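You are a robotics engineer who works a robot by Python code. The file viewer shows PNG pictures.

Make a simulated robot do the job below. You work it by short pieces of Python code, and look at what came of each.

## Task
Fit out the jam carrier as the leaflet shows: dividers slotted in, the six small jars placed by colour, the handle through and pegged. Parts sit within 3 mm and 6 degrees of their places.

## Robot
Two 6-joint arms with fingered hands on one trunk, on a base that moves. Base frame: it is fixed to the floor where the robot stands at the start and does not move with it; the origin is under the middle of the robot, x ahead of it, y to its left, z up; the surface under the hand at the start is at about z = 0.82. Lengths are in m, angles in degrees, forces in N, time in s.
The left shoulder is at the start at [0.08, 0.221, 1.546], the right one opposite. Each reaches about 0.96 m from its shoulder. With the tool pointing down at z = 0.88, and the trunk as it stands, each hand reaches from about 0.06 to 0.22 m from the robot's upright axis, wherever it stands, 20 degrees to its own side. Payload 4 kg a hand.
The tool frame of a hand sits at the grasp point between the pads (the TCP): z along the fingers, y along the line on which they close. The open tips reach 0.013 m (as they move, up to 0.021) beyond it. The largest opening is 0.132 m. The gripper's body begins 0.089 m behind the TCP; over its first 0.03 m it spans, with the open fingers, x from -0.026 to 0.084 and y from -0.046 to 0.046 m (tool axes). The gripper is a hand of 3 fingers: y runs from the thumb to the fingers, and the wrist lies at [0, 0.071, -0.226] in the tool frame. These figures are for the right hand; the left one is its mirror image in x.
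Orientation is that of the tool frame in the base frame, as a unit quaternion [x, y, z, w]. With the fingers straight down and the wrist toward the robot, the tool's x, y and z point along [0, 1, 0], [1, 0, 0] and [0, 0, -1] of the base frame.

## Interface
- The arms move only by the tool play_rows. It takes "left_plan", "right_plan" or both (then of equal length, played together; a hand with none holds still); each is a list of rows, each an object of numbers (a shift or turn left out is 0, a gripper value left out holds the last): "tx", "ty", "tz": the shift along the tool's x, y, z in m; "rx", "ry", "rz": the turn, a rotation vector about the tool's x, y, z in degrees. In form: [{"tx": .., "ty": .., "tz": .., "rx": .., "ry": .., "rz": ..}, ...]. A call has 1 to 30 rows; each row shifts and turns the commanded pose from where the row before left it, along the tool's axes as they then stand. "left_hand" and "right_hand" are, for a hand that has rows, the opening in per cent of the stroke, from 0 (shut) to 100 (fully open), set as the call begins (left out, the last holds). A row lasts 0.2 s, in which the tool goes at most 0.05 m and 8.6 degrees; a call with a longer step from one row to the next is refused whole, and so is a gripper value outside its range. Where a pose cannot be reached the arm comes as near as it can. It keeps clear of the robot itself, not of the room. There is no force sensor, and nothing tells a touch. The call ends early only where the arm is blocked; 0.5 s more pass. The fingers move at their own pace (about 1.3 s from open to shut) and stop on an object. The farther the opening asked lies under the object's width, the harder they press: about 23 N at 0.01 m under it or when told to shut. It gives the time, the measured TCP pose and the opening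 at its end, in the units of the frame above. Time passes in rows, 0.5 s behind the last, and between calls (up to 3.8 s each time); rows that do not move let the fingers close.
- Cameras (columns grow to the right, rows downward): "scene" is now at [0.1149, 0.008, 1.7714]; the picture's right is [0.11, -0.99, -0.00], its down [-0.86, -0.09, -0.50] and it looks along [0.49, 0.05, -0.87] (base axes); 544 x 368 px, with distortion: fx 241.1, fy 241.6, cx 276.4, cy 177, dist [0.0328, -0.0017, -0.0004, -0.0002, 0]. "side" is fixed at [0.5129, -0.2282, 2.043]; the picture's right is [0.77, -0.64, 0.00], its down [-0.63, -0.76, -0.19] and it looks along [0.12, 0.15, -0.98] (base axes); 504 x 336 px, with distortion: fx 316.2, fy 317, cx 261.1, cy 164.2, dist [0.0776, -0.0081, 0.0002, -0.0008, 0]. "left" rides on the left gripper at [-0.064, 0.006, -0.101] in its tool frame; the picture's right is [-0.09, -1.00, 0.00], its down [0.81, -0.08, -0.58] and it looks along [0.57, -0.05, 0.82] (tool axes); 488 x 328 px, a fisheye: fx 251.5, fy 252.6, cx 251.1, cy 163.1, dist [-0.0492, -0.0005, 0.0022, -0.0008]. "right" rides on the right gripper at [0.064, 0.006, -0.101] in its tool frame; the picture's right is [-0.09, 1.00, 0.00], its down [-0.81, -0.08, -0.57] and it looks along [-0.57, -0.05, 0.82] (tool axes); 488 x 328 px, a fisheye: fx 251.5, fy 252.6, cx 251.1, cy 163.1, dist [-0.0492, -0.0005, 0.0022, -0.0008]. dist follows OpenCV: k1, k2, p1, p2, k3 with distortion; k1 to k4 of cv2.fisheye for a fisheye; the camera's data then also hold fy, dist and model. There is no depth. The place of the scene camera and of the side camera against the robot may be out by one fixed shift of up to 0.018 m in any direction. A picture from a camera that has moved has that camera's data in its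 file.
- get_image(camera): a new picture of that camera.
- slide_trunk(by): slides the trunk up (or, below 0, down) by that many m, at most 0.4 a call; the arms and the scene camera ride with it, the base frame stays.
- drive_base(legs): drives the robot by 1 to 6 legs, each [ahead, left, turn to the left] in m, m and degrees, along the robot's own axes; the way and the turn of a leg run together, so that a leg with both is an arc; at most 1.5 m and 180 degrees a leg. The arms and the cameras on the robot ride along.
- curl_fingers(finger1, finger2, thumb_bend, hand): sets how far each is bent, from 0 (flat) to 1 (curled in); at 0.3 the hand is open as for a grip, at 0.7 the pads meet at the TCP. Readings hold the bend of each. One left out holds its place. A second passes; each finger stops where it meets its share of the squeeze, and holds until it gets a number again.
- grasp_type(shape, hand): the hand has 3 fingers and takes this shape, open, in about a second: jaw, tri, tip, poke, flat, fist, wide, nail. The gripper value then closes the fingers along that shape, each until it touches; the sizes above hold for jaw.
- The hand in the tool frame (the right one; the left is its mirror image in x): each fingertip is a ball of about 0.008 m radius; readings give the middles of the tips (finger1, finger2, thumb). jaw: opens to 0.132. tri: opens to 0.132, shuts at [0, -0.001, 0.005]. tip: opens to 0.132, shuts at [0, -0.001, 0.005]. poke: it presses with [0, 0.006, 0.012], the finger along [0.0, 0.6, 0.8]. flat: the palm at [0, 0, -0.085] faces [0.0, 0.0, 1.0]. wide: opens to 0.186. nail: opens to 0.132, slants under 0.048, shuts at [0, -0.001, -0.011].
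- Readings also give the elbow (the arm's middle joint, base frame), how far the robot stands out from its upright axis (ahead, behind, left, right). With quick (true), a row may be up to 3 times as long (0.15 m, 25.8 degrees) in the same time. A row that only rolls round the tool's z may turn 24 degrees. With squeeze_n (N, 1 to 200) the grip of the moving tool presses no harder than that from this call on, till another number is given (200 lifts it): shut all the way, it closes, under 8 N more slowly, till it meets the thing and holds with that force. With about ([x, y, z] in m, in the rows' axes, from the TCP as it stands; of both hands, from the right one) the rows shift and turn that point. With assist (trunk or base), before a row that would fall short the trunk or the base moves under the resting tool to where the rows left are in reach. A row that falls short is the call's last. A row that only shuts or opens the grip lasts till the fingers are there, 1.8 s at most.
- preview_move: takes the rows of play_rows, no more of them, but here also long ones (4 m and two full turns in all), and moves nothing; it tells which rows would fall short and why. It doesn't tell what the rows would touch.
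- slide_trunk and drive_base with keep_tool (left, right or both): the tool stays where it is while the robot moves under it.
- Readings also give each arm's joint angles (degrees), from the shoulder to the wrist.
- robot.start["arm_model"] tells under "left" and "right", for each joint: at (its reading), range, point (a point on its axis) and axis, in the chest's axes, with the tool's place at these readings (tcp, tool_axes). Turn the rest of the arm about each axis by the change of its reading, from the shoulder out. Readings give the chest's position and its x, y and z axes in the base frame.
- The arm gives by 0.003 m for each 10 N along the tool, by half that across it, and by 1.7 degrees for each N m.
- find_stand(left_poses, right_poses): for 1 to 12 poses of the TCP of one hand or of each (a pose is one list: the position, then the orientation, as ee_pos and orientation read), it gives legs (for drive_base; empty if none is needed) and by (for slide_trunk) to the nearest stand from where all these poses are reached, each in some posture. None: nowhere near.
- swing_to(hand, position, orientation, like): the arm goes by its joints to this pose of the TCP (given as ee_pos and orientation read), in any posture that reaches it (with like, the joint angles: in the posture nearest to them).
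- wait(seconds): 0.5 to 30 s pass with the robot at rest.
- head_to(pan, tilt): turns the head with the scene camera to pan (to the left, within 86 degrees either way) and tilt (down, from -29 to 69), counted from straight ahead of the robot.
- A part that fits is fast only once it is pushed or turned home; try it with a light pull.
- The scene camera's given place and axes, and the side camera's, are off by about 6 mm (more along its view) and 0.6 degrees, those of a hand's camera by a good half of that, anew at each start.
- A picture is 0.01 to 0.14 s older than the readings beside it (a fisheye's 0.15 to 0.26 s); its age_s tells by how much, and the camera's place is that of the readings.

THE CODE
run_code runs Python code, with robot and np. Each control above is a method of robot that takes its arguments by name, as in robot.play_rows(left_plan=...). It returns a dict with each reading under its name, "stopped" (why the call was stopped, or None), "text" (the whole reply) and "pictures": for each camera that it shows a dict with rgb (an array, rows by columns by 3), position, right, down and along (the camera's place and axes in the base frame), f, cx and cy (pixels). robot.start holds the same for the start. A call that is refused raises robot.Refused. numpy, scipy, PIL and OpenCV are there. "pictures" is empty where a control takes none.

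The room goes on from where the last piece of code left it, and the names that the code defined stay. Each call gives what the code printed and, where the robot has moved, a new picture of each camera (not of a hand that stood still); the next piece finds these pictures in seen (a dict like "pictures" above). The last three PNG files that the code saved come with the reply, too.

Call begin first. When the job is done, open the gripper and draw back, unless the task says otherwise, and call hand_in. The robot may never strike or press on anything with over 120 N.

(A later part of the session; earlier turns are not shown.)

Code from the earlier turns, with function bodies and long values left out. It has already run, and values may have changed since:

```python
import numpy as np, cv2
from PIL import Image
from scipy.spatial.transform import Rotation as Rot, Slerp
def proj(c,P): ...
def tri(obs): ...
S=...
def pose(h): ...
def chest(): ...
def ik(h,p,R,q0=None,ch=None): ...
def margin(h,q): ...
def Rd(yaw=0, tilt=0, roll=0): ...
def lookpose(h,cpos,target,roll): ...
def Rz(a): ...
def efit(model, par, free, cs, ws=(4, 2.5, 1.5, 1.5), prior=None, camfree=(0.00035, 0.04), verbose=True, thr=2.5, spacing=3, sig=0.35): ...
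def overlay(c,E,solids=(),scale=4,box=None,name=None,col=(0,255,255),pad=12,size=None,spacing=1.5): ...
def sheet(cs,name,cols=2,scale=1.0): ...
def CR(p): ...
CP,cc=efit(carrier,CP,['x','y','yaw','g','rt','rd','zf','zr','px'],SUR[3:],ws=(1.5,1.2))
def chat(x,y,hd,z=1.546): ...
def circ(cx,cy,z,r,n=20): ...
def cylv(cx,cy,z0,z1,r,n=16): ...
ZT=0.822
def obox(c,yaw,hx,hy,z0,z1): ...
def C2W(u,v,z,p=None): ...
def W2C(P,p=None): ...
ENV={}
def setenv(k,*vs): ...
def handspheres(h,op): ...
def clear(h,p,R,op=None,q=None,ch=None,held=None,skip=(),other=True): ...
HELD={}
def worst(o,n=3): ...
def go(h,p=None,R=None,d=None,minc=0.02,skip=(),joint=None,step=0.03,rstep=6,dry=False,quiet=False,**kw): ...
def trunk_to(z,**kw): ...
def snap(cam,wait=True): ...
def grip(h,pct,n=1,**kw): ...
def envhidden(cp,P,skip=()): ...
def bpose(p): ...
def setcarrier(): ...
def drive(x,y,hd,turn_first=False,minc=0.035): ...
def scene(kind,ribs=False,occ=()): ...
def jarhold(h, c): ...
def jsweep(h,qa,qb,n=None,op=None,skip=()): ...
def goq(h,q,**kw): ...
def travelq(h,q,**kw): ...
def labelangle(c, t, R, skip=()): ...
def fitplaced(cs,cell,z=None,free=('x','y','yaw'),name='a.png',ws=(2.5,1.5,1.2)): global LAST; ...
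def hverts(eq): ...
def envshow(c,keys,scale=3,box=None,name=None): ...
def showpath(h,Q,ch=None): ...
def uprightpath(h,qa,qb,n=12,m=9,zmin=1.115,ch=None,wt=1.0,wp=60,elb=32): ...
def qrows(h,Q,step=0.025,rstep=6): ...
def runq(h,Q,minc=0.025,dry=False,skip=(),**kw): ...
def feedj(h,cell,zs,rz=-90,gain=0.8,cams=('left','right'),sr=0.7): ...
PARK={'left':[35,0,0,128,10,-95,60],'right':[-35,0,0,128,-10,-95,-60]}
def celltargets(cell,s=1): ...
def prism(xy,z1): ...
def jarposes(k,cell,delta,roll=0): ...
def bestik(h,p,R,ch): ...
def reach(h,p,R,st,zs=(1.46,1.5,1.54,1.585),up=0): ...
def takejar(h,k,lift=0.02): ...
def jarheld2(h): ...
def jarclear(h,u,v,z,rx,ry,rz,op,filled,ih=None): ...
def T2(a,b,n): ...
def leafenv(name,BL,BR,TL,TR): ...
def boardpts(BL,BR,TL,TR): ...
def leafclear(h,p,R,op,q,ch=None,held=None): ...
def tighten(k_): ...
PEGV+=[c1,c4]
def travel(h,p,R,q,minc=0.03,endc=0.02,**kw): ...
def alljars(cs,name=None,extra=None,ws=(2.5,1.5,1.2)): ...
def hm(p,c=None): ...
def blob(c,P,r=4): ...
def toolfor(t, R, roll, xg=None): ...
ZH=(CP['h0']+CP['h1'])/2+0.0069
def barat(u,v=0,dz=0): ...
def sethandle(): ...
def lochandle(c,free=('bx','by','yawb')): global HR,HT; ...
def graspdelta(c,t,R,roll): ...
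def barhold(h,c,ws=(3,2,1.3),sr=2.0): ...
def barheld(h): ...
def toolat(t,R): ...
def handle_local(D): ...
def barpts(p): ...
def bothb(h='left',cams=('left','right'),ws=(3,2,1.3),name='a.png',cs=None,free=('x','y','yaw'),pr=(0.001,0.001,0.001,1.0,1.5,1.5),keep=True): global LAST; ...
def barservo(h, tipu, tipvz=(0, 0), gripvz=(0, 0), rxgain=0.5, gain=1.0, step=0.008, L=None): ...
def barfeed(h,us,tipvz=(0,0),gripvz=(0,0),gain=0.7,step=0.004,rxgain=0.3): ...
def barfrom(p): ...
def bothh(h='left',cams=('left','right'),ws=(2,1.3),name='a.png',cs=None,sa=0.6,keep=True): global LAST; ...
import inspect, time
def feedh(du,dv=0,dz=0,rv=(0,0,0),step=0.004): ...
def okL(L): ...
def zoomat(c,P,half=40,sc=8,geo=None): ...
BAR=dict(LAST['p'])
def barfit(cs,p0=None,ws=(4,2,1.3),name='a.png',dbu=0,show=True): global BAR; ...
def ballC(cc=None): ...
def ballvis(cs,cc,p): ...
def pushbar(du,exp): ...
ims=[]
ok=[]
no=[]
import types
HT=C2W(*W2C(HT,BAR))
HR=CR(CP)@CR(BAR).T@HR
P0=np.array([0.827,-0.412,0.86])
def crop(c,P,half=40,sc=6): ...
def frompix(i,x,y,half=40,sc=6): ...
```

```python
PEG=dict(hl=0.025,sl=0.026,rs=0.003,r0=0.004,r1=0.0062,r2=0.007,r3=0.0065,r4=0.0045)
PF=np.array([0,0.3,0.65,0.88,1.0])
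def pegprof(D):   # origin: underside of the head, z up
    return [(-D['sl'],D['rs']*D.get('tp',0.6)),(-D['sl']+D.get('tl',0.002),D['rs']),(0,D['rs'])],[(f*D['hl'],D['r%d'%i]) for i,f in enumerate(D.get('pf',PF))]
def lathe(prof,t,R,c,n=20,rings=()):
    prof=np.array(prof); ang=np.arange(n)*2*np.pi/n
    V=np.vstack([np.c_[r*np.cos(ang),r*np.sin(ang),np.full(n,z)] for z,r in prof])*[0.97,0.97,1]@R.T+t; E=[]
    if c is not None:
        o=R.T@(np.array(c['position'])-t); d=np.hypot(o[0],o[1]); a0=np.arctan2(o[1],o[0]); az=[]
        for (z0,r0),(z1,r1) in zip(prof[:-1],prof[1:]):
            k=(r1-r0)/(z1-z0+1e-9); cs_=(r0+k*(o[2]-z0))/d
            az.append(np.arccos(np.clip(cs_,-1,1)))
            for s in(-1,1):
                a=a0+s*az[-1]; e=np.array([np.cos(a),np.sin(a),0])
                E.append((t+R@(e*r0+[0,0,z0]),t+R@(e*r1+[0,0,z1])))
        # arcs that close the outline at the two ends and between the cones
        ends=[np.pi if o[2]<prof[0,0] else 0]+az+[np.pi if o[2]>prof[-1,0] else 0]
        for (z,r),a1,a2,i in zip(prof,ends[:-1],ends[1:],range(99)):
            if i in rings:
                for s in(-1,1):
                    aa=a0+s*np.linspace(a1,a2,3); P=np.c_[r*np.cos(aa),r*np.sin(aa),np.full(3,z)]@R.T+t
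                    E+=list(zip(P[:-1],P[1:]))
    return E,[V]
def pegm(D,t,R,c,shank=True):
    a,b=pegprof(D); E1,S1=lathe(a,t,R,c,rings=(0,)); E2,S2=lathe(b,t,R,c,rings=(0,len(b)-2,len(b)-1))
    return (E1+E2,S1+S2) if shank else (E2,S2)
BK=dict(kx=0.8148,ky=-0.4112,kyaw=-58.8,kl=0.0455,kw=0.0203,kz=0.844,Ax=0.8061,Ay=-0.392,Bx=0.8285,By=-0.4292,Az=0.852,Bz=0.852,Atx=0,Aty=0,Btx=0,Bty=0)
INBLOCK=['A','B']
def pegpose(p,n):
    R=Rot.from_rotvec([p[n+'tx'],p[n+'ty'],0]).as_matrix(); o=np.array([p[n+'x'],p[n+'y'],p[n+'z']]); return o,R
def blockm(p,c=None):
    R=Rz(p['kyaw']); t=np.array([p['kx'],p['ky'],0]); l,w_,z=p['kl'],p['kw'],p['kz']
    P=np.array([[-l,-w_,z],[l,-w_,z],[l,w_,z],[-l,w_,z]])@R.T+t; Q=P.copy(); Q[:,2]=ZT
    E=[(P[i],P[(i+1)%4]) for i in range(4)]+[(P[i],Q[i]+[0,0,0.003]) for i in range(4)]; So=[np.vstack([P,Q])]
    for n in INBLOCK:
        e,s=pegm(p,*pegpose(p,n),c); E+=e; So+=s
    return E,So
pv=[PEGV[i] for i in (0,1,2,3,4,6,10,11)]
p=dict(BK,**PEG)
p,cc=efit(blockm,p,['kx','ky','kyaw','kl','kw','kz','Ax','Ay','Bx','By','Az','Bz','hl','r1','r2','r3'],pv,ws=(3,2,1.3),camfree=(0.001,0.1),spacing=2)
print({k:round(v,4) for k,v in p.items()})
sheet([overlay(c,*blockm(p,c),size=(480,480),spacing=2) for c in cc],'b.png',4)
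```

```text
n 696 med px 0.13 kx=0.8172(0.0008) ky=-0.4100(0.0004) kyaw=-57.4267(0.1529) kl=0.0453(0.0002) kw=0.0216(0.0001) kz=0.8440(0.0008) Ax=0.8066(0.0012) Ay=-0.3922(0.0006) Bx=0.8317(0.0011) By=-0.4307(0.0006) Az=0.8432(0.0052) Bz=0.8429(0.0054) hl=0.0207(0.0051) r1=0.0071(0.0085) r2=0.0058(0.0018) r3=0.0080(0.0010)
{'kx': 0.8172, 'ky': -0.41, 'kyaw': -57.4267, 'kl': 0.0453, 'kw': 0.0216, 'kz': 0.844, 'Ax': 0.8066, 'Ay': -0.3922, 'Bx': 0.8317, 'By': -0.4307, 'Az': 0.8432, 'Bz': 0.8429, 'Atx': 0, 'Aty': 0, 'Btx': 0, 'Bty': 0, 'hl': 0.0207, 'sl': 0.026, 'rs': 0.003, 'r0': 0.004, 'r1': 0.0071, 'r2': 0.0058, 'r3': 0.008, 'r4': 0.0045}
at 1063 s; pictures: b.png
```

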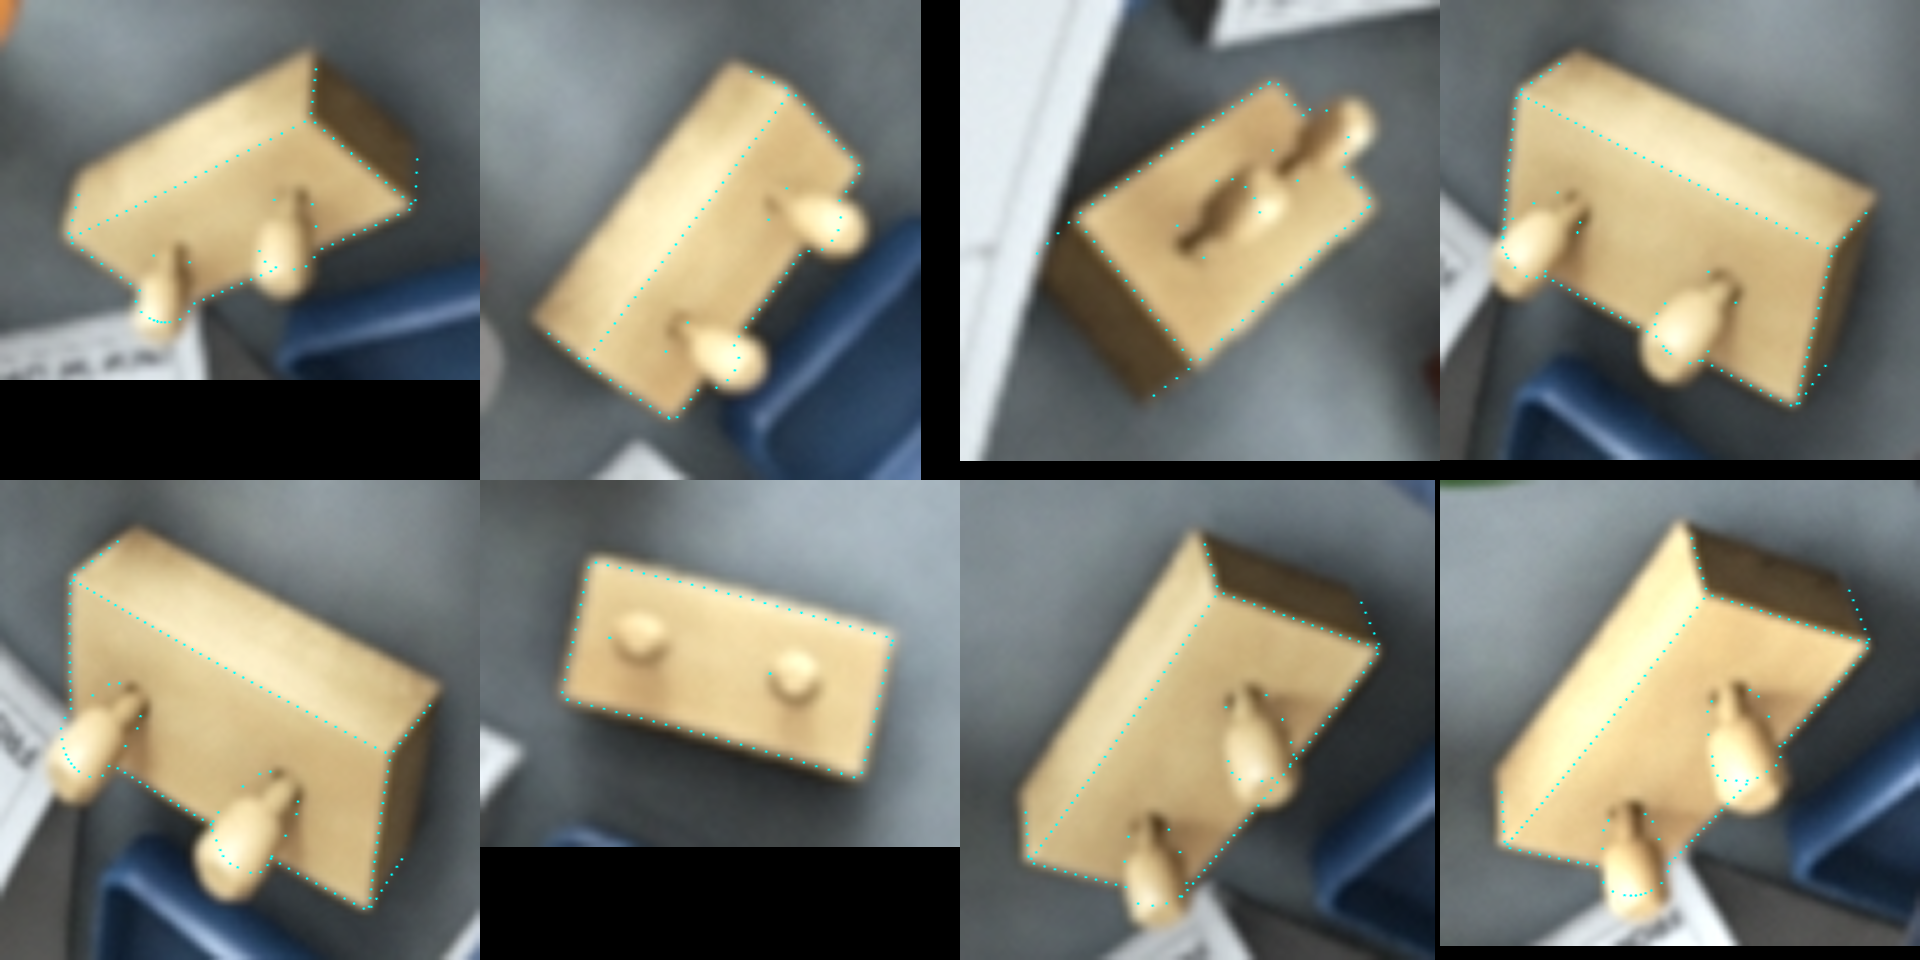

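```python
for k in ['kx','ky','kyaw','kl','kw','kz']: BK[k]=p[k]
h='left'
tp,tR=pose(h)
go(h,tp+[0,0,0.07],tR,minc=0.003)
cl=snap('left')
Rv=Rd(198.1,0,0)
for P in [C2W(-0.07,0,1.06),C2W(0.03,0,1.08),C2W(0.10,0,1.08)]:
    q,e=ik(h,P,Rv,S['left_joint angles']); print(q.round(),round(e,2),margin(h,q),worst(clear(h,P,Rv,None,q)))
```

```text
left t 1064 [0.6019 0.5353 1.0354] err [-1.5  1.1  0.1] 0.3 deg q [ 51.  20.   0.  94.  38. -94. 152.] m 20 err 0 | handle:ftip 32 bowl:ftip 39 carrier:ftip 49
[ 32.   7.   0. 119.  16. -89. 159.] 0.0 12.806353202213273 other:arm/arm 19 carrier:ftip 59 handle:ftip 74
[ 17.   4.   0. 126.   7. -91. 171.] 0.0 0.5076394257221182 other:arm/arm -24 carrier:ftip 79 handle:ftip 94
[  8.   3.   0. 128.   5. -90. 172.] 27.84 2.842170943040401e-14 other:arm/arm -44 carrier:ftip 79 handle:ftip 94
at 1064 s; pictures: scene, left, side
```

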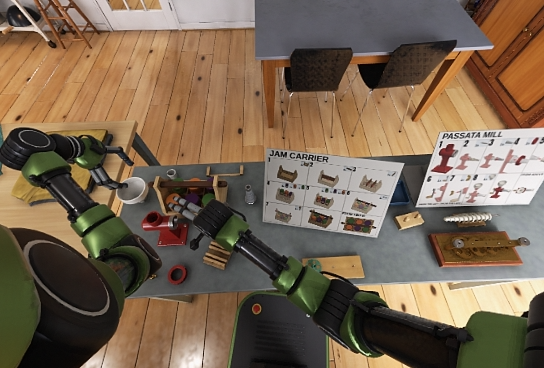

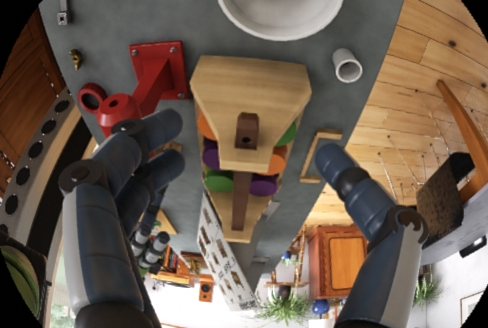

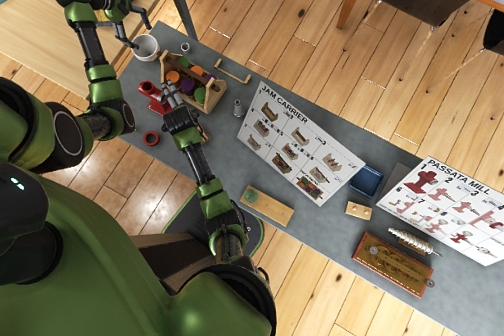

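```python
A0=np.array([0.805,-0.392,0.874]); B0=np.array([0.828,-0.429,0.874])
for st in [(0.2576,-0.0872,12.2),(0.12,0.03,35),(0.16,0.02,35),(0.18,0.0,30),(0.2,0.0,35)]:
    print(st)
    for nm,P,yws in [('A',A0,(45,60,75,90,110)),('B',B0,(60,90,110)),('R',C2W(0.1126,0,1.0),(198,)),('L',C2W(-0.1126,0,1.0),(198,))]:
        s=''
        for yw in yws:
            m,z,q=reach('right',P,Rd(yw),st,zs=(1.44,1.48,1.52,1.56),up=0.07)
            if m>0:
                o=clear('right',P,Rd(yw),0.03,q,chat(*st,z),None,('pegblock','handle','carrier'),False); k_=min(o,key=lambda k:o[k][0])
                s+=' | %d: m%.0f z%.2f %s %.0f'%(yw,m,z,k_,o[k_][0]*1000)
            else: s+=' | %d: -'%yw
        print('  ',nm,s)
```

```text
(0.2576, -0.0872, 12.2)
   A  | 45: m2 z1.56 leaflet 0 | 60: m9 z1.56 leaflet -5 | 75: m17 z1.56 leaflet -2 | 90: m26 z1.56 leaflet 7 | 110: m39 z1.56 leaflet 16
   B  | 60: m13 z1.56 gearbox 14 | 90: m30 z1.56 leaflet 21 | 110: m42 z1.56 gearbox 30
   R  | 198: m41 z1.56 cone 62
   L  | 198: -
(0.12, 0.03, 35)
   A  | 45: m10 z1.48 leaflet 0 | 60: m23 z1.52 leaflet -5 | 75: m31 z1.52 leaflet -2 | 90: m39 z1.52 leaflet 7 | 110: m43 z1.52 leaflet 16
   B  | 60: m18 z1.44 gearbox 14 | 90: m38 z1.48 leaflet 21 | 110: m39 z1.48 gearbox 30
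   R  | 198: m21 z1.56 cone 62
   L  | 198: m39 z1.52 mill 60
(0.16, 0.02, 35)
   A  | 45: m12 z1.52 leaflet 0 | 60: m25 z1.56 leaflet -5 | 75: m33 z1.56 leaflet -2 | 90: m42 z1.56 leaflet 7 | 110: m44 z1.56 leaflet 16
   B  | 60: m25 z1.52 gearbox 14 | 90: m40 z1.52 leaflet 21 | 110: m42 z1.56 gearbox 30
   R  | 198: m25 z1.56 cone 62
   L  | 198: m42 z1.56 mill 60
(0.18, 0.0, 30)
   A  | 45: m14 z1.56 leaflet 0 | 60: m21 z1.56 leaflet -5 | 75: m30 z1.56 leaflet -2 | 90: m38 z1.56 leaflet 7 | 110: m47 z1.56 leaflet 16
   B  | 60: m20 z1.52 gearbox 14 | 90: m42 z1.56 leaflet 21 | 110: m45 z1.56 gearbox 30
   R  | 198: m28 z1.56 cone 62
   L  | 198: m35 z1.48 mill 60
(0.2, 0.0, 35)
   A  | 45: m14 z1.56 leaflet 0 | 60: m22 z1.56 leaflet -5 | 75: m30 z1.56 leaflet -2 | 90: m39 z1.56 leaflet 7 | 110: m43 z1.56 leaflet 16
   B  | 60: m26 z1.56 gearbox 14 | 90: m43 z1.56 leaflet 21 | 110: m41 z1.56 gearbox 30
   R  | 198: m29 z1.56 cone 62
   L  | 198: m38 z1.56 mill 60
at 1064 s; pictures: none, as the robot has not moved
```

```python
st=(0.18,0.0,30)
for nm,P in [('A',A0),('B',B0)]:
    for yw in list(range(90,151,15))+list(range(165,260,15)):
        m,z,q=reach('right',P,Rd(yw),st,zs=(1.48,1.52,1.56),up=0.07)
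        if m>0:
            o=clear('right',P,Rd(yw),0.03,q,chat(*st,z),None,('pegblock',),False)
            print(nm,yw,'m%.0f z%.2f'%(m,z),q.round(),worst(o))
        else: print(nm,yw,'-')
ks=['leaflet','leaflet2','pegblock','gearbox','screw','tray']
sheet([envshow(PEGV[i],ks,scale=2) for i in (0,1,6,9)],'b.png',2)
```

```text
A 90 m38 z1.56 [ 51.  19.   0.  57. -41. -66. -97.] leaflet:arm 7 gearbox:thumb 34 tray:finger 35
A 105 m47 z1.56 [  52.   16.    0.   62.  -38.  -57. -111.] leaflet:arm 14 gearbox:thumb 32 table:ftip 39
A 120 m36 z1.56 [  53.   13.    0.   65.  -31.  -49. -129.] leaflet:arm 19 gearbox:thumb 33 table:ftip 39
A 135 m16 z1.56 [  55.   12.    0.   67.  -19.  -42. -151.] leaflet:arm 24 table:ftip 39 gearbox:thumb 41
A 150 -
A 165 m11 z1.56 [ 60.  11.   0.  68.  14. -41. 157.] tray:thumb 28 gearbox:cam 35 leaflet:arm 36
A 180 m31 z1.56 [ 62.  13.   0.  66.  28. -47. 134.] tray:thumb 26 gearbox:cam 31 table:ftip 39
A 195 m43 z1.52 [ 64.  13.   0.  72.  33. -61. 121.] tray:thumb 24 gearbox:cam 28 table:ftip 39
A 210 m41 z1.56 [ 65.  18.   0.  59.  40. -64. 101.] tray:thumb 24 table:ftip 39 leaflet:box 40
A 225 m32 z1.56 [ 66.  21.   0.  53.  41. -73.  87.] tray:thumb 27 table:ftip 39 leaflet:box 40
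A 240 m23 z1.56 [ 66.  26.   0.  47.  40. -80.  74.] tray:thumb 28 gearbox:finger 35 table:ftip 39
A 255 m16 z1.56 [ 65.  31.   0.  38.  37. -86.  61.] gearbox:finger 29 tray:thumb 36 leaflet:thumb 39
B 90 m42 z1.56 [ 53.  27.   0.  45. -43. -61. -96.] leaflet:arm 21 gearbox:thumb 23 tray:finger 27
B 105 m49 z1.56 [  55.   23.    0.   51.  -39.  -53. -111.] gearbox:palm 29 leaflet:arm 31 tray:finger 38
B 120 m34 z1.56 [  56.   20.    0.   55.  -31.  -45. -130.] screw:thumb 28 gearbox:palm 33 table:ftip 39
B 135 m14 z1.56 [  58.   19.    0.   58.  -18.  -39. -153.] screw:thumb 20 gearbox:cam 26 tray:thumb 37
B 150 -
B 165 m14 z1.56 [ 63.  19.   0.  58.  18. -39. 152.] screw:thumb 20 gearbox:cam 22 tray:thumb 23
B 180 m34 z1.56 [ 64.  20.   0.  55.  31. -45. 129.] tray:thumb 18 gearbox:cam 22 screw:thumb 27
B 195 m41 z1.52 [ 66.  20.   0.  62.  35. -60. 117.] tray:thumb 18 gearbox:ftip 20 screw:thumb 31
B 210 m40 z1.56 [ 67.  27.   0.  45.  42. -61.  95.] gearbox:finger 12 tray:thumb 18 screw:thumb 34
B 225 m34 z1.56 [ 68.  32.   0.  36.  43. -69.  81.] gearbox:ftip 10 tray:thumb 19 leaflet2:ttip 37
B 240 m20 z1.52 [ 68.  32.   0.  43.  40. -84.  75.] gearbox:finger 12 tray:thumb 24 table:ftip 39
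B 255 m13 z1.52 [ 67.  38.   0.  33.  36. -89.  61.] gearbox:ftip 9 tray:thumb 28 table:ftip 39
at 1064 s; pictures: b.png
```

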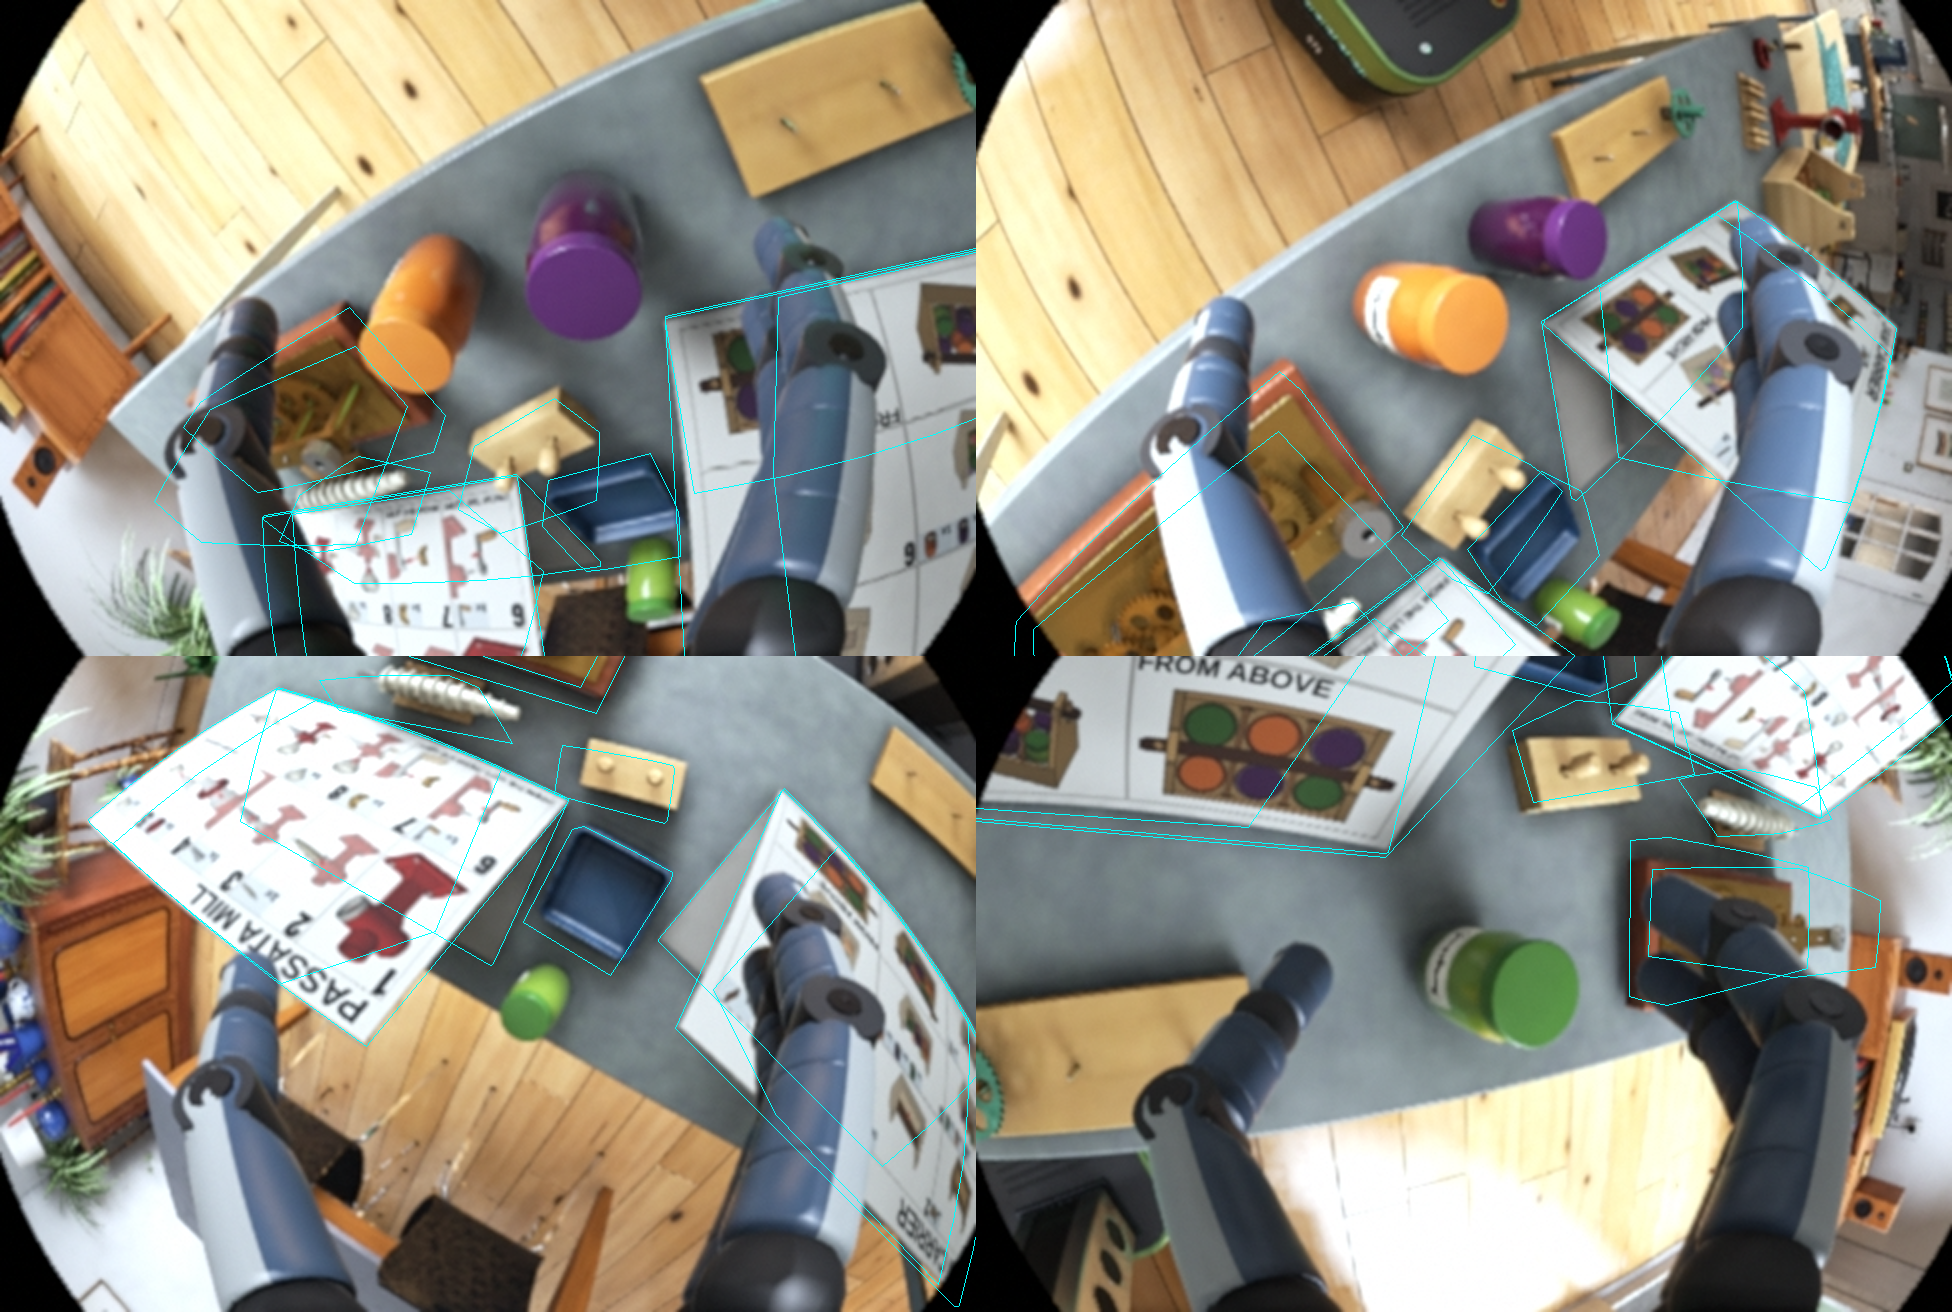

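```python
setenv('pegblock',obox([BK['kx'],BK['ky']],BK['kyaw']+90,0.0455,0.0218,ZT,0.8445))
print(hverts(ENV['pegblock'][0]).round(3)[::2])
setenv('pegA',cylv(*A0[:2],0.844,0.878,0.0075)); setenv('pegB',cylv(*B0[:2],0.844,0.878,0.0075))
for nm,P,yws in [('A',A0,(90,105,120,135,180,195,210)),('B',B0,(75,90,105,120,180,195))]:
    for yw in yws:
        m,z,q=reach('right',P,Rd(yw),st,zs=(1.56,),up=0.07)
        if m>0:
            o=clear('right',P+[0,0,0.001],Rd(yw),0.026,q,chat(*st,z),None,('peg'+nm,),False)
            print(nm,yw,'m%.0f z%.2f'%(m,z),worst(o,4))
hs=handspheres('right',0.026); print(type(hs),len(hs))
try:
    for c_,r_,n_ in zip(*hs):
        if c_[2]>-0.06 and c_[0]>=-0.001: print(n_,np.round(c_,3),round(r_,4))
except Exception as e: print(e,hs)
```

```text
[[ 0.774 -0.383  0.844]
 [ 0.774 -0.383  0.822]
 [ 0.86  -0.437  0.844]
 [ 0.86  -0.437  0.822]]
A 90 m38 z1.56 pegB:thumb 6 leaflet:arm 7 pegblock:ftip 17 gearbox:thumb 36
A 105 m47 z1.56 pegB:thumb 1 leaflet:arm 14 pegblock:ftip 17 gearbox:thumb 34
A 120 m36 z1.56 pegB:ttip 0 pegblock:ftip 17 leaflet:arm 19 gearbox:thumb 34
A 135 m16 z1.56 pegB:thumb 1 pegblock:ftip 17 leaflet:arm 24 table:ftip 40
A 180 m31 z1.56 pegblock:ftip 17 pegB:thumb 21 tray:thumb 28 gearbox:cam 31
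A 195 m43 z1.56 pegblock:ftip 17 tray:thumb 25 pegB:ttip 27 gearbox:cam 28
A 210 m41 z1.56 pegblock:ftip 17 pegB:ftip 23 tray:thumb 26 table:ftip 40
B 75 m34 z1.56 pegA:ftip 4 leaflet:arm 16 pegblock:ftip 17 gearbox:thumb 19
B 90 m42 z1.56 pegA:finger -5 pegblock:ftip 17 leaflet:arm 21 gearbox:thumb 23
B 105 m49 z1.56 pegA:ftip -6 pegblock:ftip 17 gearbox:palm 29 leaflet:arm 31
B 120 m34 z1.56 pegA:finger -4 pegblock:ftip 17 screw:thumb 29 gearbox:palm 33
B 180 m34 z1.56 pegA:ftip 10 pegblock:ftip 17 tray:thumb 20 gearbox:cam 23
B 195 m41 z1.56 pegA:ftip 15 pegblock:ftip 17 tray:thumb 18 gearbox:ftip 20
<class 'tuple'> 3
finger [ 0.012  0.044 -0.056] 0.009
finger [ 0.012  0.05  -0.04 ] 0.009
finger [ 0.012  0.046 -0.029] 0.009
finger [ 0.012  0.042 -0.018] 0.009
finger [ 0.012  0.038 -0.007] 0.009
ftip [ 0.012  0.038 -0.007] 0.008
ftip [ 0.012  0.032 -0.003] 0.008
ftip [0.012 0.027 0.001] 0.008
ftip [0.012 0.021 0.005] 0.008
thumb [ 0.    -0.043 -0.058] 0.01
thumb [ 0.    -0.05  -0.043] 0.01
thumb [ 0.    -0.044 -0.033] 0.01
thumb [ 0.    -0.038 -0.023] 0.01
thumb [ 0.    -0.031 -0.014] 0.01
ttip [ 0.    -0.031 -0.014] 0.008
ttip [ 0.    -0.028 -0.008] 0.008
ttip [ 0.    -0.025 -0.002] 0.008
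ttip [ 0.    -0.022  0.004] 0.008
at 1064 s; pictures: none, as the robot has not moved
```

```python
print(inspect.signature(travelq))
travelq('right',np.array(PARK['right'],float))
h='left'
TOPV=[]
Rv=Rd(198.1,0,0)
go(h,C2W(-0.10,0,1.06),Rv,minc=0.02); TOPV.append(snap('left'))
Rv=Rd(168.1,0,0)
for P in [C2W(0.05,0.03,1.09),C2W(0.17,0.03,1.07)]:
    q,e=ik(h,P,Rv,S['left_joint angles']); print(q.round(),round(e,2),margin(h,q),worst(clear(h,P,Rv,None,q)))
```

```text
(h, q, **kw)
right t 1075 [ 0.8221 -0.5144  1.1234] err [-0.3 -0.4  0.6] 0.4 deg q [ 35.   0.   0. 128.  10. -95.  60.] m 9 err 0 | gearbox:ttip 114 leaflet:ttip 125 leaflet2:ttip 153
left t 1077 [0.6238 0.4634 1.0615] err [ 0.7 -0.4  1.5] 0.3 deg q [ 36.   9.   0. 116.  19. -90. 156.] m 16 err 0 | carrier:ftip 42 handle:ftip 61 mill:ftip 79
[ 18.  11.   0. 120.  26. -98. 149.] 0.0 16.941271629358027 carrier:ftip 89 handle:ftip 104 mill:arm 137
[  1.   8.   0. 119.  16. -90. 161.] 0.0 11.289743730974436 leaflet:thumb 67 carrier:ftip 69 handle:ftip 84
at 1077 s; pictures: scene, right, left, side
```

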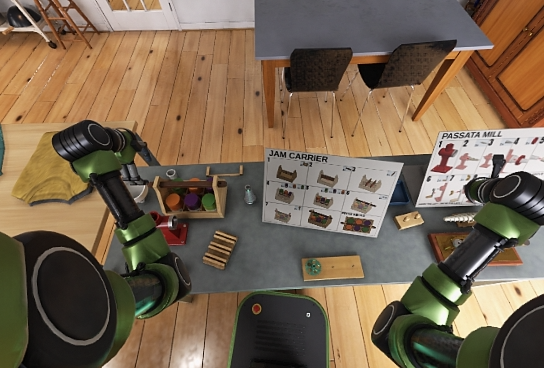

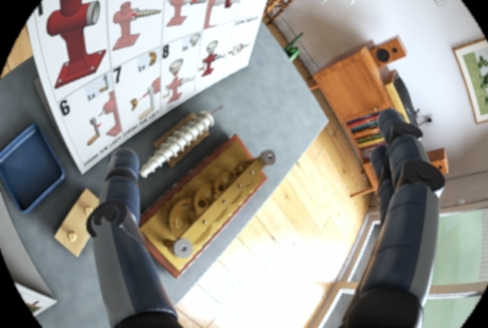

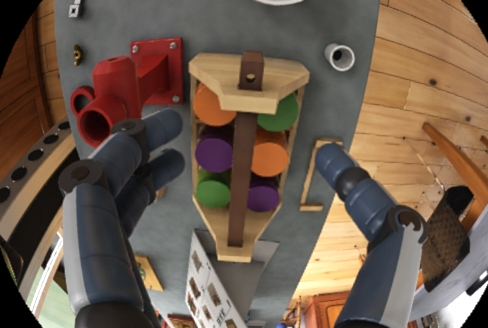

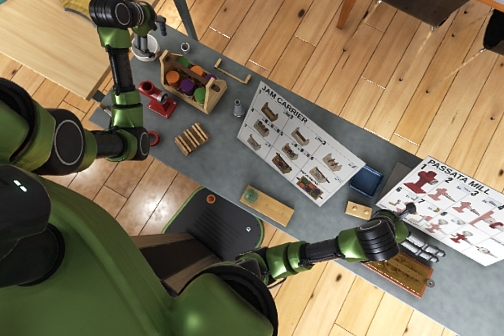

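```python
Rv=Rd(168.1,0,0)
go(h,C2W(0.05,0.03,1.09),Rv,minc=0.03); TOPV.append(snap('left'))
go(h,C2W(0.17,0.03,1.07),Rv,minc=0.03); TOPV.append(snap('left'))
p,cc=barfit([cl]+TOPV,name=None)
base=scene('handle')
ims=[]
for c,u in zip(cc[1:],(-0.1126,0,0.1126)):
    x,y=proj(c,C2W(u,0,0.973)); hf=40 if u else 100
    ims.append(cv2.resize(overlay(c,*base(p),scale=8 if u else 3,box=(int(x)-hf,max(0,int(y)-hf),int(x)+hf,max(0,int(y)-hf)+2*hf),spacing=3),(640,640)))
sheet(ims,'b.png',3)
for c in cc[1:]:
    q_,_=barfit([c],name=None)
```

```text
left t 1079 [0.6994 0.3294 1.0902] err [ 1.3 -1.1  0.2] 0.1 deg q [ 18.  11.   0. 120.  26. -98. 149.] m 16 err 0 | carrier:ftip 59 handle:ftip 74 mill:ftip 81
left t 1082 [0.734  0.218  1.0695] err [-1.4  1.6 -0.5] 0.0 deg q [  1.   8.   0. 119.  16. -90. 161.] m 11 err 0 | leaflet:thumb 67 carrier:ftip 69 handle:ftip 84
t 1082 centre u -0.2 hole1 [-0.1 -0.7] hole2 [-0.3 -0.8] roll 0.00 | carrier d 0.3 -0.4 -0.01
t 1082 centre u -0.1 hole1 [-0.  -0.7] hole2 [-0.3 -0.6] roll -0.14 | carrier d 0.4 -0.4 0.01
t 1082 centre u -0.7 hole1 [-0.1 -0.7] hole2 [-0.4 -0.8] roll 0.22 | carrier d 0.2 -0.5 0.18
t 1082 centre u -0.4 hole1 [ 0.1 -0.7] hole2 [ 0.  -0.8] roll -0.01 | carrier d 0.1 -0.5 -0.23
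at 1082 s; pictures: scene, left, side, b.png
```

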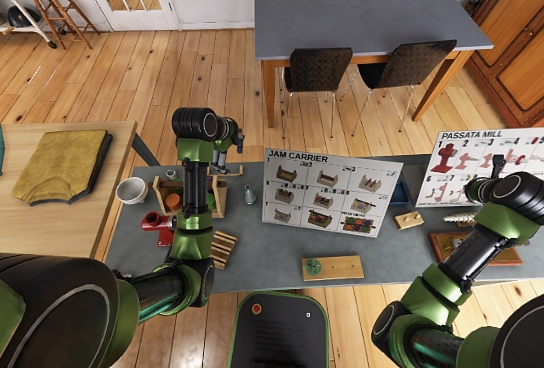

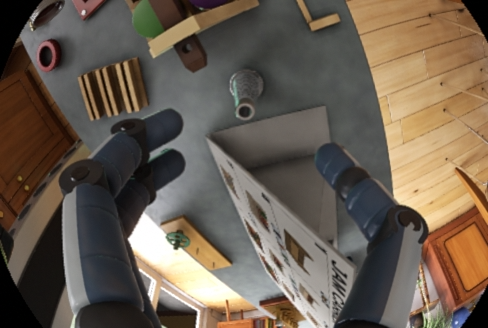

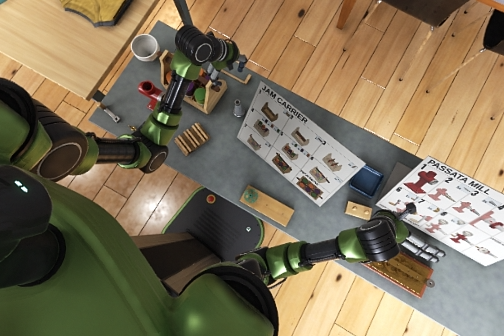

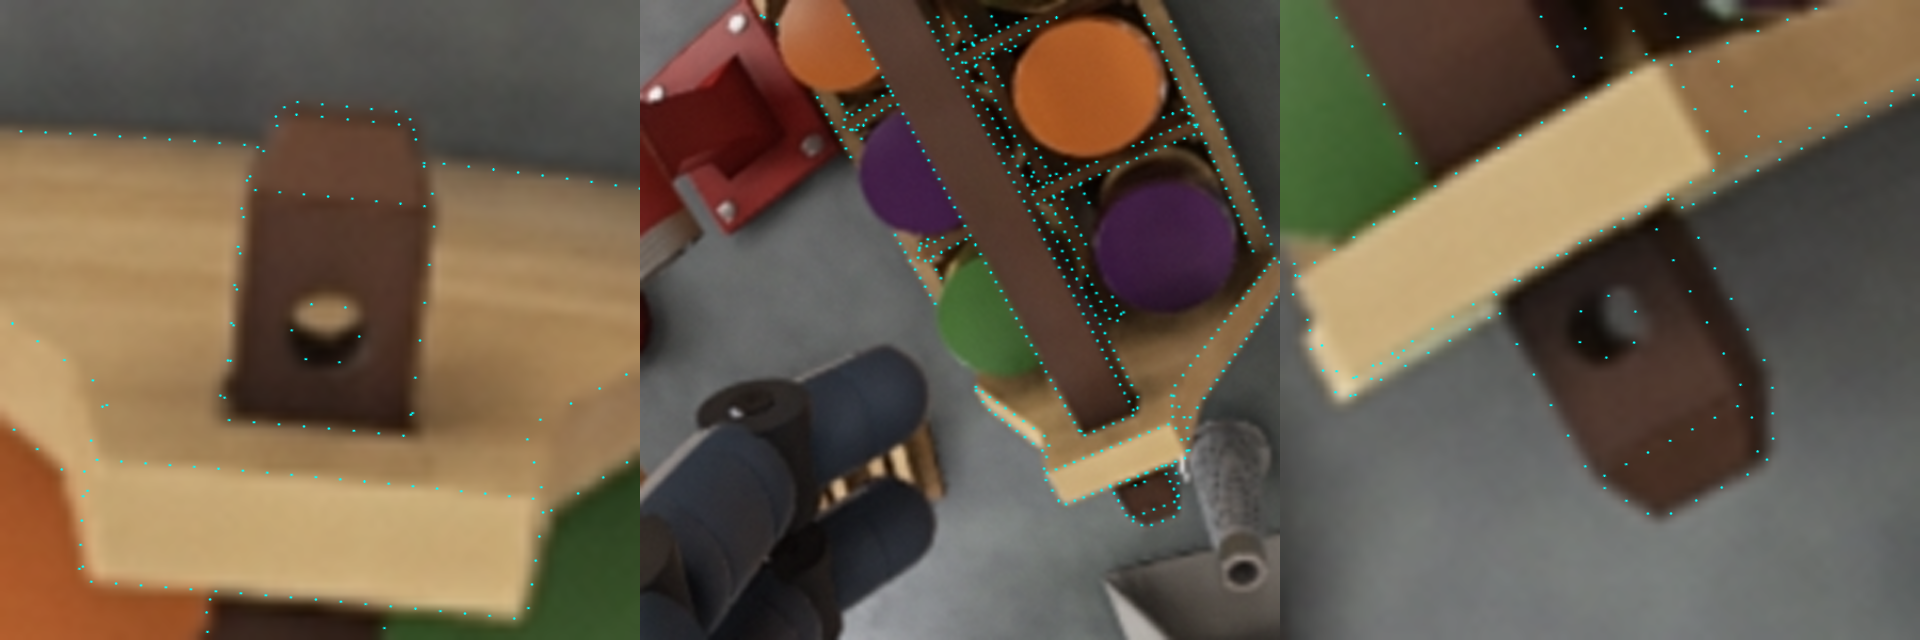

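```python
p,cc=barfit([cl]+TOPV,name=None); CP.update(x=p['x'],y=p['y'],yaw=p['yaw']); setcarrier(); HT,HR=bpose(p); sethandle(); print(W2C(HT),ZH)
travelq('left',np.array(PARK['left'],float))
trunk_to(1.55)
drive(0.18,0.0,30)
print(S['robot x, y, heading'],S['chest position'])
```

```text
t 1082 centre u -0.2 hole1 [-0.  -0.7] hole2 [-0.3 -0.8] roll 0.01 | carrier d 0.3 -0.4 -0.01
[-0.0002 -0.0002  0.9728] 0.9735485139667958
left t 1085 [0.5972 0.5317 1.1239] err [-1.8 -0.5  1. ] 0.4 deg q [ 35.  -0.   0. 128.  10. -95.  60.] m 12 err 0 | carrier:ftip 66 leaflet:thumb 69 handle:ftip 82
chest [0.2619, -0.0873, 1.549]
drive leaflet:r-ttip 47 edge:trunk 110 legL:base 147
base [0.1861, 0.0007, 30.0] chest [0.1875, 0.0024, 1.5493]
[0.1861, 0.0007, 30.0] [0.1875, 0.0024, 1.5493]
at 1089 s; pictures: scene, right, left, side
```

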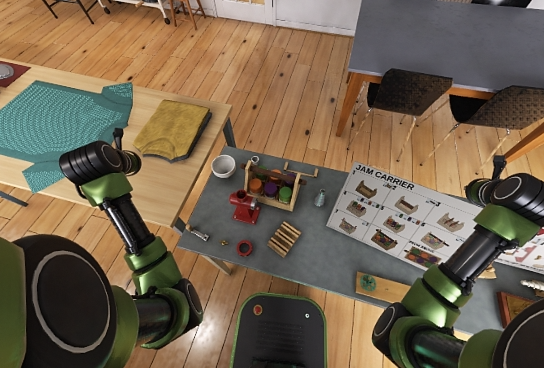

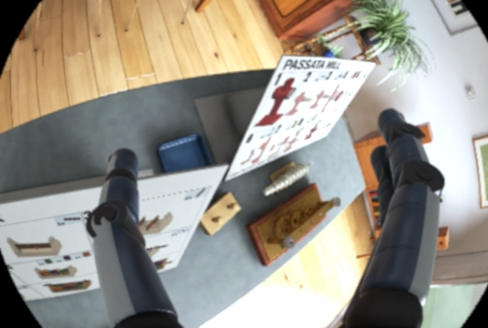

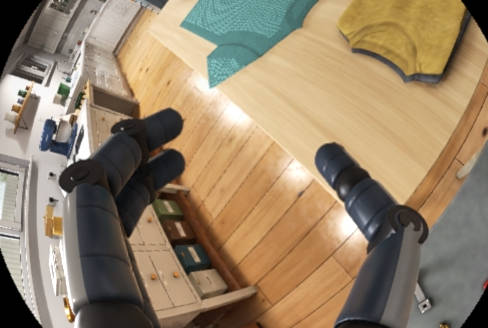

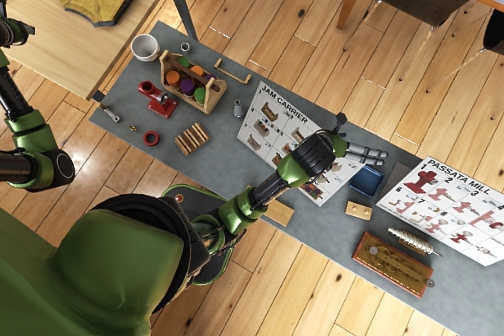

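```python
h='right'
grip(h,40,6)
Rg=Rd(200)
P=np.array([0.80,-0.395,0.99])
m_,q=bestik(h,P,Rg,chest()); print(m_,q.round(),worst(clear(h,P,Rg,None,q)))
travel(h,P,Rg,q)
PV=[snap(h)]
go(h,np.array([0.803,-0.393,0.925]),Rg,minc=0.015); PV.append(snap(h))
sheet([np.array(zoomat(c,np.array([0.817,-0.41,0.86]),half=80,sc=5)) for c in PV],'b.png',2)
```

```text
37.43101345274658 [ 66.  12.   0.  89.  33. -78. 124.] leaflet:box 71 gearbox:finger 83 screw:ttip 88
right t 1098 [ 0.8003 -0.3966  0.9917] err [ 0.3 -1.6  1.7] 0.0 deg q [ 66.  12.   0.  89.  33. -77. 124.] m 29 err 0 | leaflet:box 71 gearbox:finger 82 screw:ttip 88
right t 1099 [ 0.805  -0.3938  0.9245] err [ 2.  -0.8 -0.5] 0.0 deg q [ 65.  12.   0.  77.  35. -68. 118.] m 37 err 0 | pegA:ftip 34 pegB:ttip 35 leaflet:box 43
at 1100 s; pictures: scene, right, side, b.png
```

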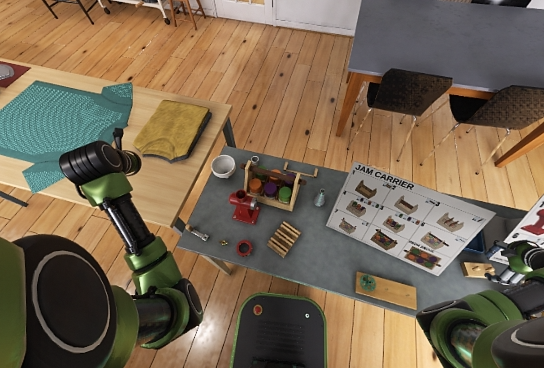

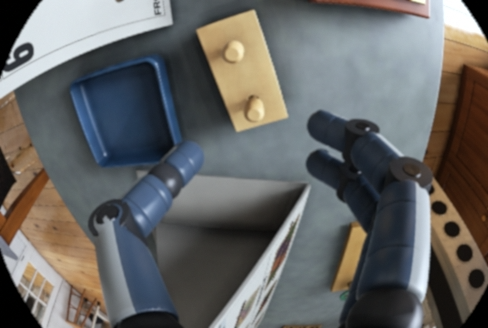

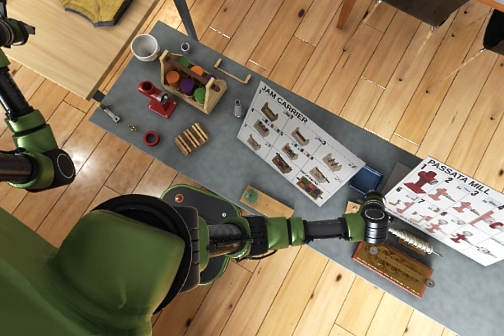

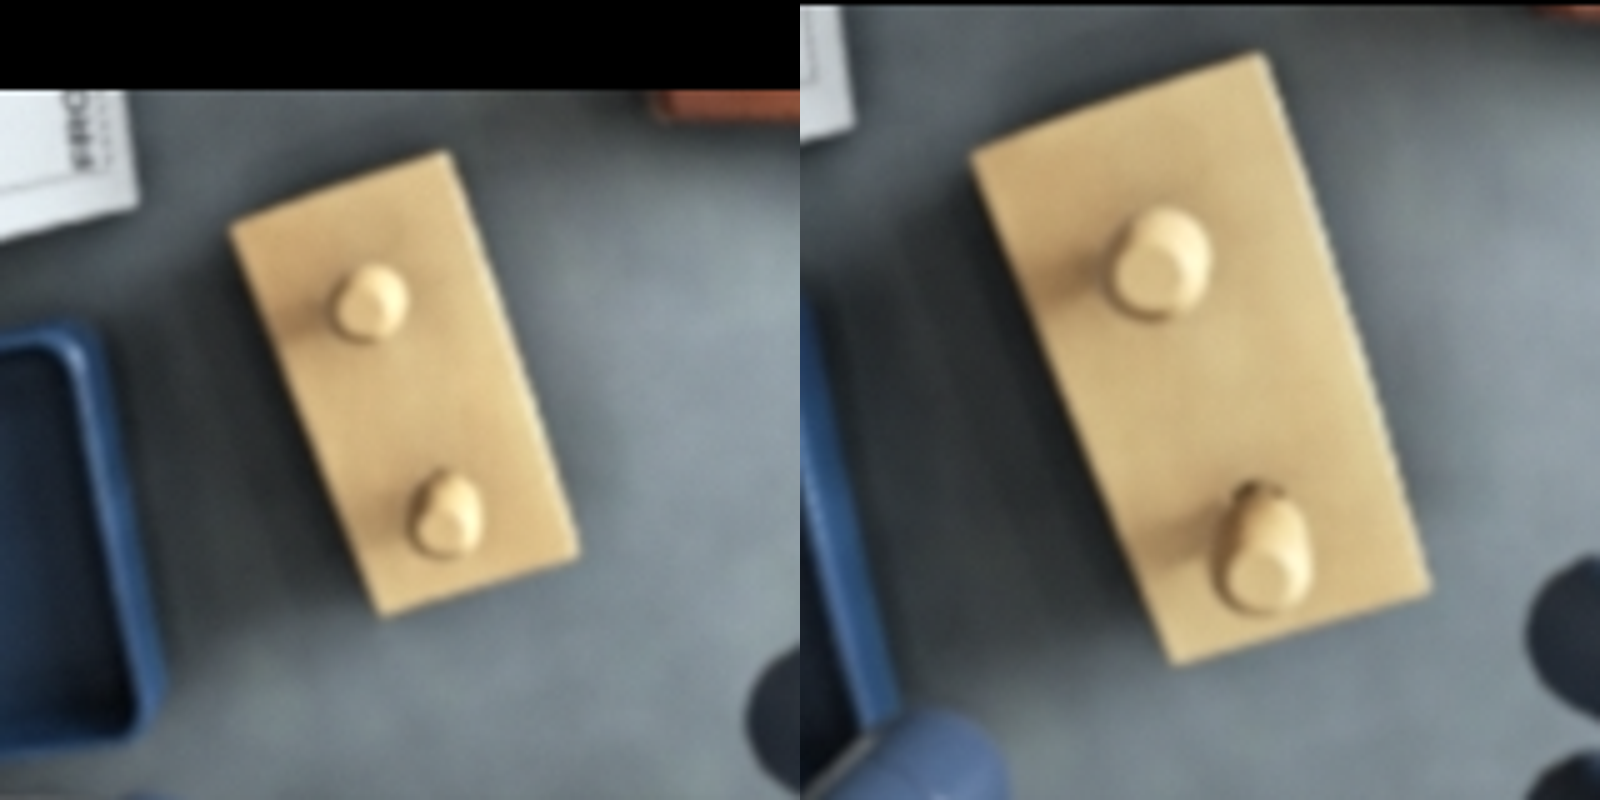

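```python
def myview(h,T,cams,rolls=range(0,360,20),minc=0.025,minm=12,ups=(0,15,25),skip=(),top=5,q0=None,score=None):
    out=[]; q0=np.array(q0 if q0 is not None else S[h+'_joint angles'])
    for cp in cams:
        cp=np.array(cp); 
        if envhidden(cp,np.atleast_2d(T),skip).any(): continue
        Tm=np.atleast_2d(T).mean(0)
        for ro in rolls:
            p0,R0=lookpose(h,cp,Tm,ro)
            for up in ups:
                # turn the hand about the camera's right axis so that the target sits higher in the picture
                rgt=R0@np.array([-0.09,1.0 if h=='right' else -1.0,0]); rgt/=np.linalg.norm(rgt)
                dR=Rot.from_rotvec(-rgt*np.radians(up)).as_matrix(); R=dR@R0; p=cp+dR@(p0-cp)
                if p[2]<ZT+0.03: continue
                q,e=ik(h,p,R,q0)
                if e>1 or margin(h,q)<minm: continue
                o=clear(h,p,R,None,q,None,HELD.get(h)); mc=min(v[0] for v in o.values())
                if mc>=minc: out.append((np.abs(q-q0).max() if score is None else score(cp,q,mc),cp,p,R,q,worst(o),up))
    out.sort(key=lambda a:a[0])
    for o in out[:top]: print(round(o[0],2),o[1].round(3),o[4].round(),o[5],'up',o[6])
    return out
T=np.array([0.812,-0.403,0.862])
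cams=[T+d*np.array([np.cos(np.radians(el))*np.cos(np.radians(az)),np.cos(np.radians(el))*np.sin(np.radians(az)),np.sin(np.radians(el))]) for d in (0.13,0.15) for el in (25,35) for az in (180,195,210)]
t0=time.time()
V=myview(h,T,cams,rolls=range(0,360,30),ups=(0,20),skip=('pegA','pegB','pegblock'),score=lambda cp,q,mc:np.linalg.norm(cp-T)*100+(cp[2]-T[2])*100+np.abs(q-np.array(S['right_joint angles'])).max()/50,top=10)
print(time.time()-t0)
```

```text
20.788469076156616
at 1100 s; pictures: none, as the robot has not moved
```

```python
def blockonly(p,c=None):
    keep=list(INBLOCK); INBLOCK.clear()
    try: E,So=blockm(p,c)
    finally: INBLOCK.extend(keep)
    for n in INBLOCK: So=So+[cylv(p[n+'x'],p[n+'y'],0.844,0.879,0.009)]
    return E,So
p=dict(BK,**PEG); p.update(Ax=0.805,Ay=-0.392,Bx=0.828,By=-0.429)
pv=PV+[PEGV[i] for i in (0,1,2,4,6,11)]
p,cc=efit(blockonly,p,['kx','ky','kyaw','kl','kw','kz'],pv,ws=(3,2,1.3),camfree=(0.001,0.1),spacing=2)
for k in ['kx','ky','kyaw','kl','kw','kz']: BK[k]=p[k]
PCC=cc
def drawpeg(c,Es,P,half=24,sc=10,col=(0,0,255),stretch=True):
    u,v=proj(c,P); x0,y0=int(u)-half,int(v)-half
    a=np.array(Image.fromarray(c['rgb']).crop((x0,y0,x0+2*half,y0+2*half)).resize((2*half*sc,2*half*sc),Image.BICUBIC))
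    if stretch:
        a=a.astype(float); a=np.clip((a-np.percentile(a,1))*255/(np.percentile(a,99.8)-np.percentile(a,1)),0,255).astype(np.uint8)
    a=np.ascontiguousarray(a)
    for e in Es:
        n=max(2,int(np.linalg.norm(np.subtract(*proj(c,np.array(e))))*sc/9)+1)
        for uv in proj(c,np.linspace(e[0],e[1],n)):
            x,y=(uv-[x0,y0]+.5)*sc; cv2.circle(a,(int(round(x)),int(round(y))),1,col,-1)
    return a
PEG.update(hl=0.024,rs=0.0029,r0=0.0045,r1=0.006,r2=0.0068,r3=0.0062,r4=0.0042)
BK.update(Ax=0.8042,Ay=-0.392,Az=0.853,Bx=0.8275,By=-0.429,Bz=0.853)
def showpegs(cc,ns='A',half=20,sc=12,name='b.png',cols=4):
    ims=[]; p=dict(BK,**PEG)
    for n in ns:
        for c in cc:
            o,R=pegpose(p,n); D=dict(PEG,sl=o[2]-BK['kz']); E=pegm(D,o,R,c)[0]+circ(*(o+R@[0,0,PEG['hl']]),PEG['r4'],12)
            ims.append(drawpeg(c,E,o+[0,0,0.008],half,sc))
    sheet(ims,name,cols)
showpegs(PCC,'A'); showpegs(PCC,'B',name='c.png')
```

```text
n 725 med px 0.12 kx=0.8169(0.0005) ky=-0.4099(0.0004) kyaw=-57.4520(0.1039) kl=0.0451(0.0001) kw=0.0224(0.0001) kz=0.8446(0.0007)
at 1100 s; pictures: b.png, c.png
```

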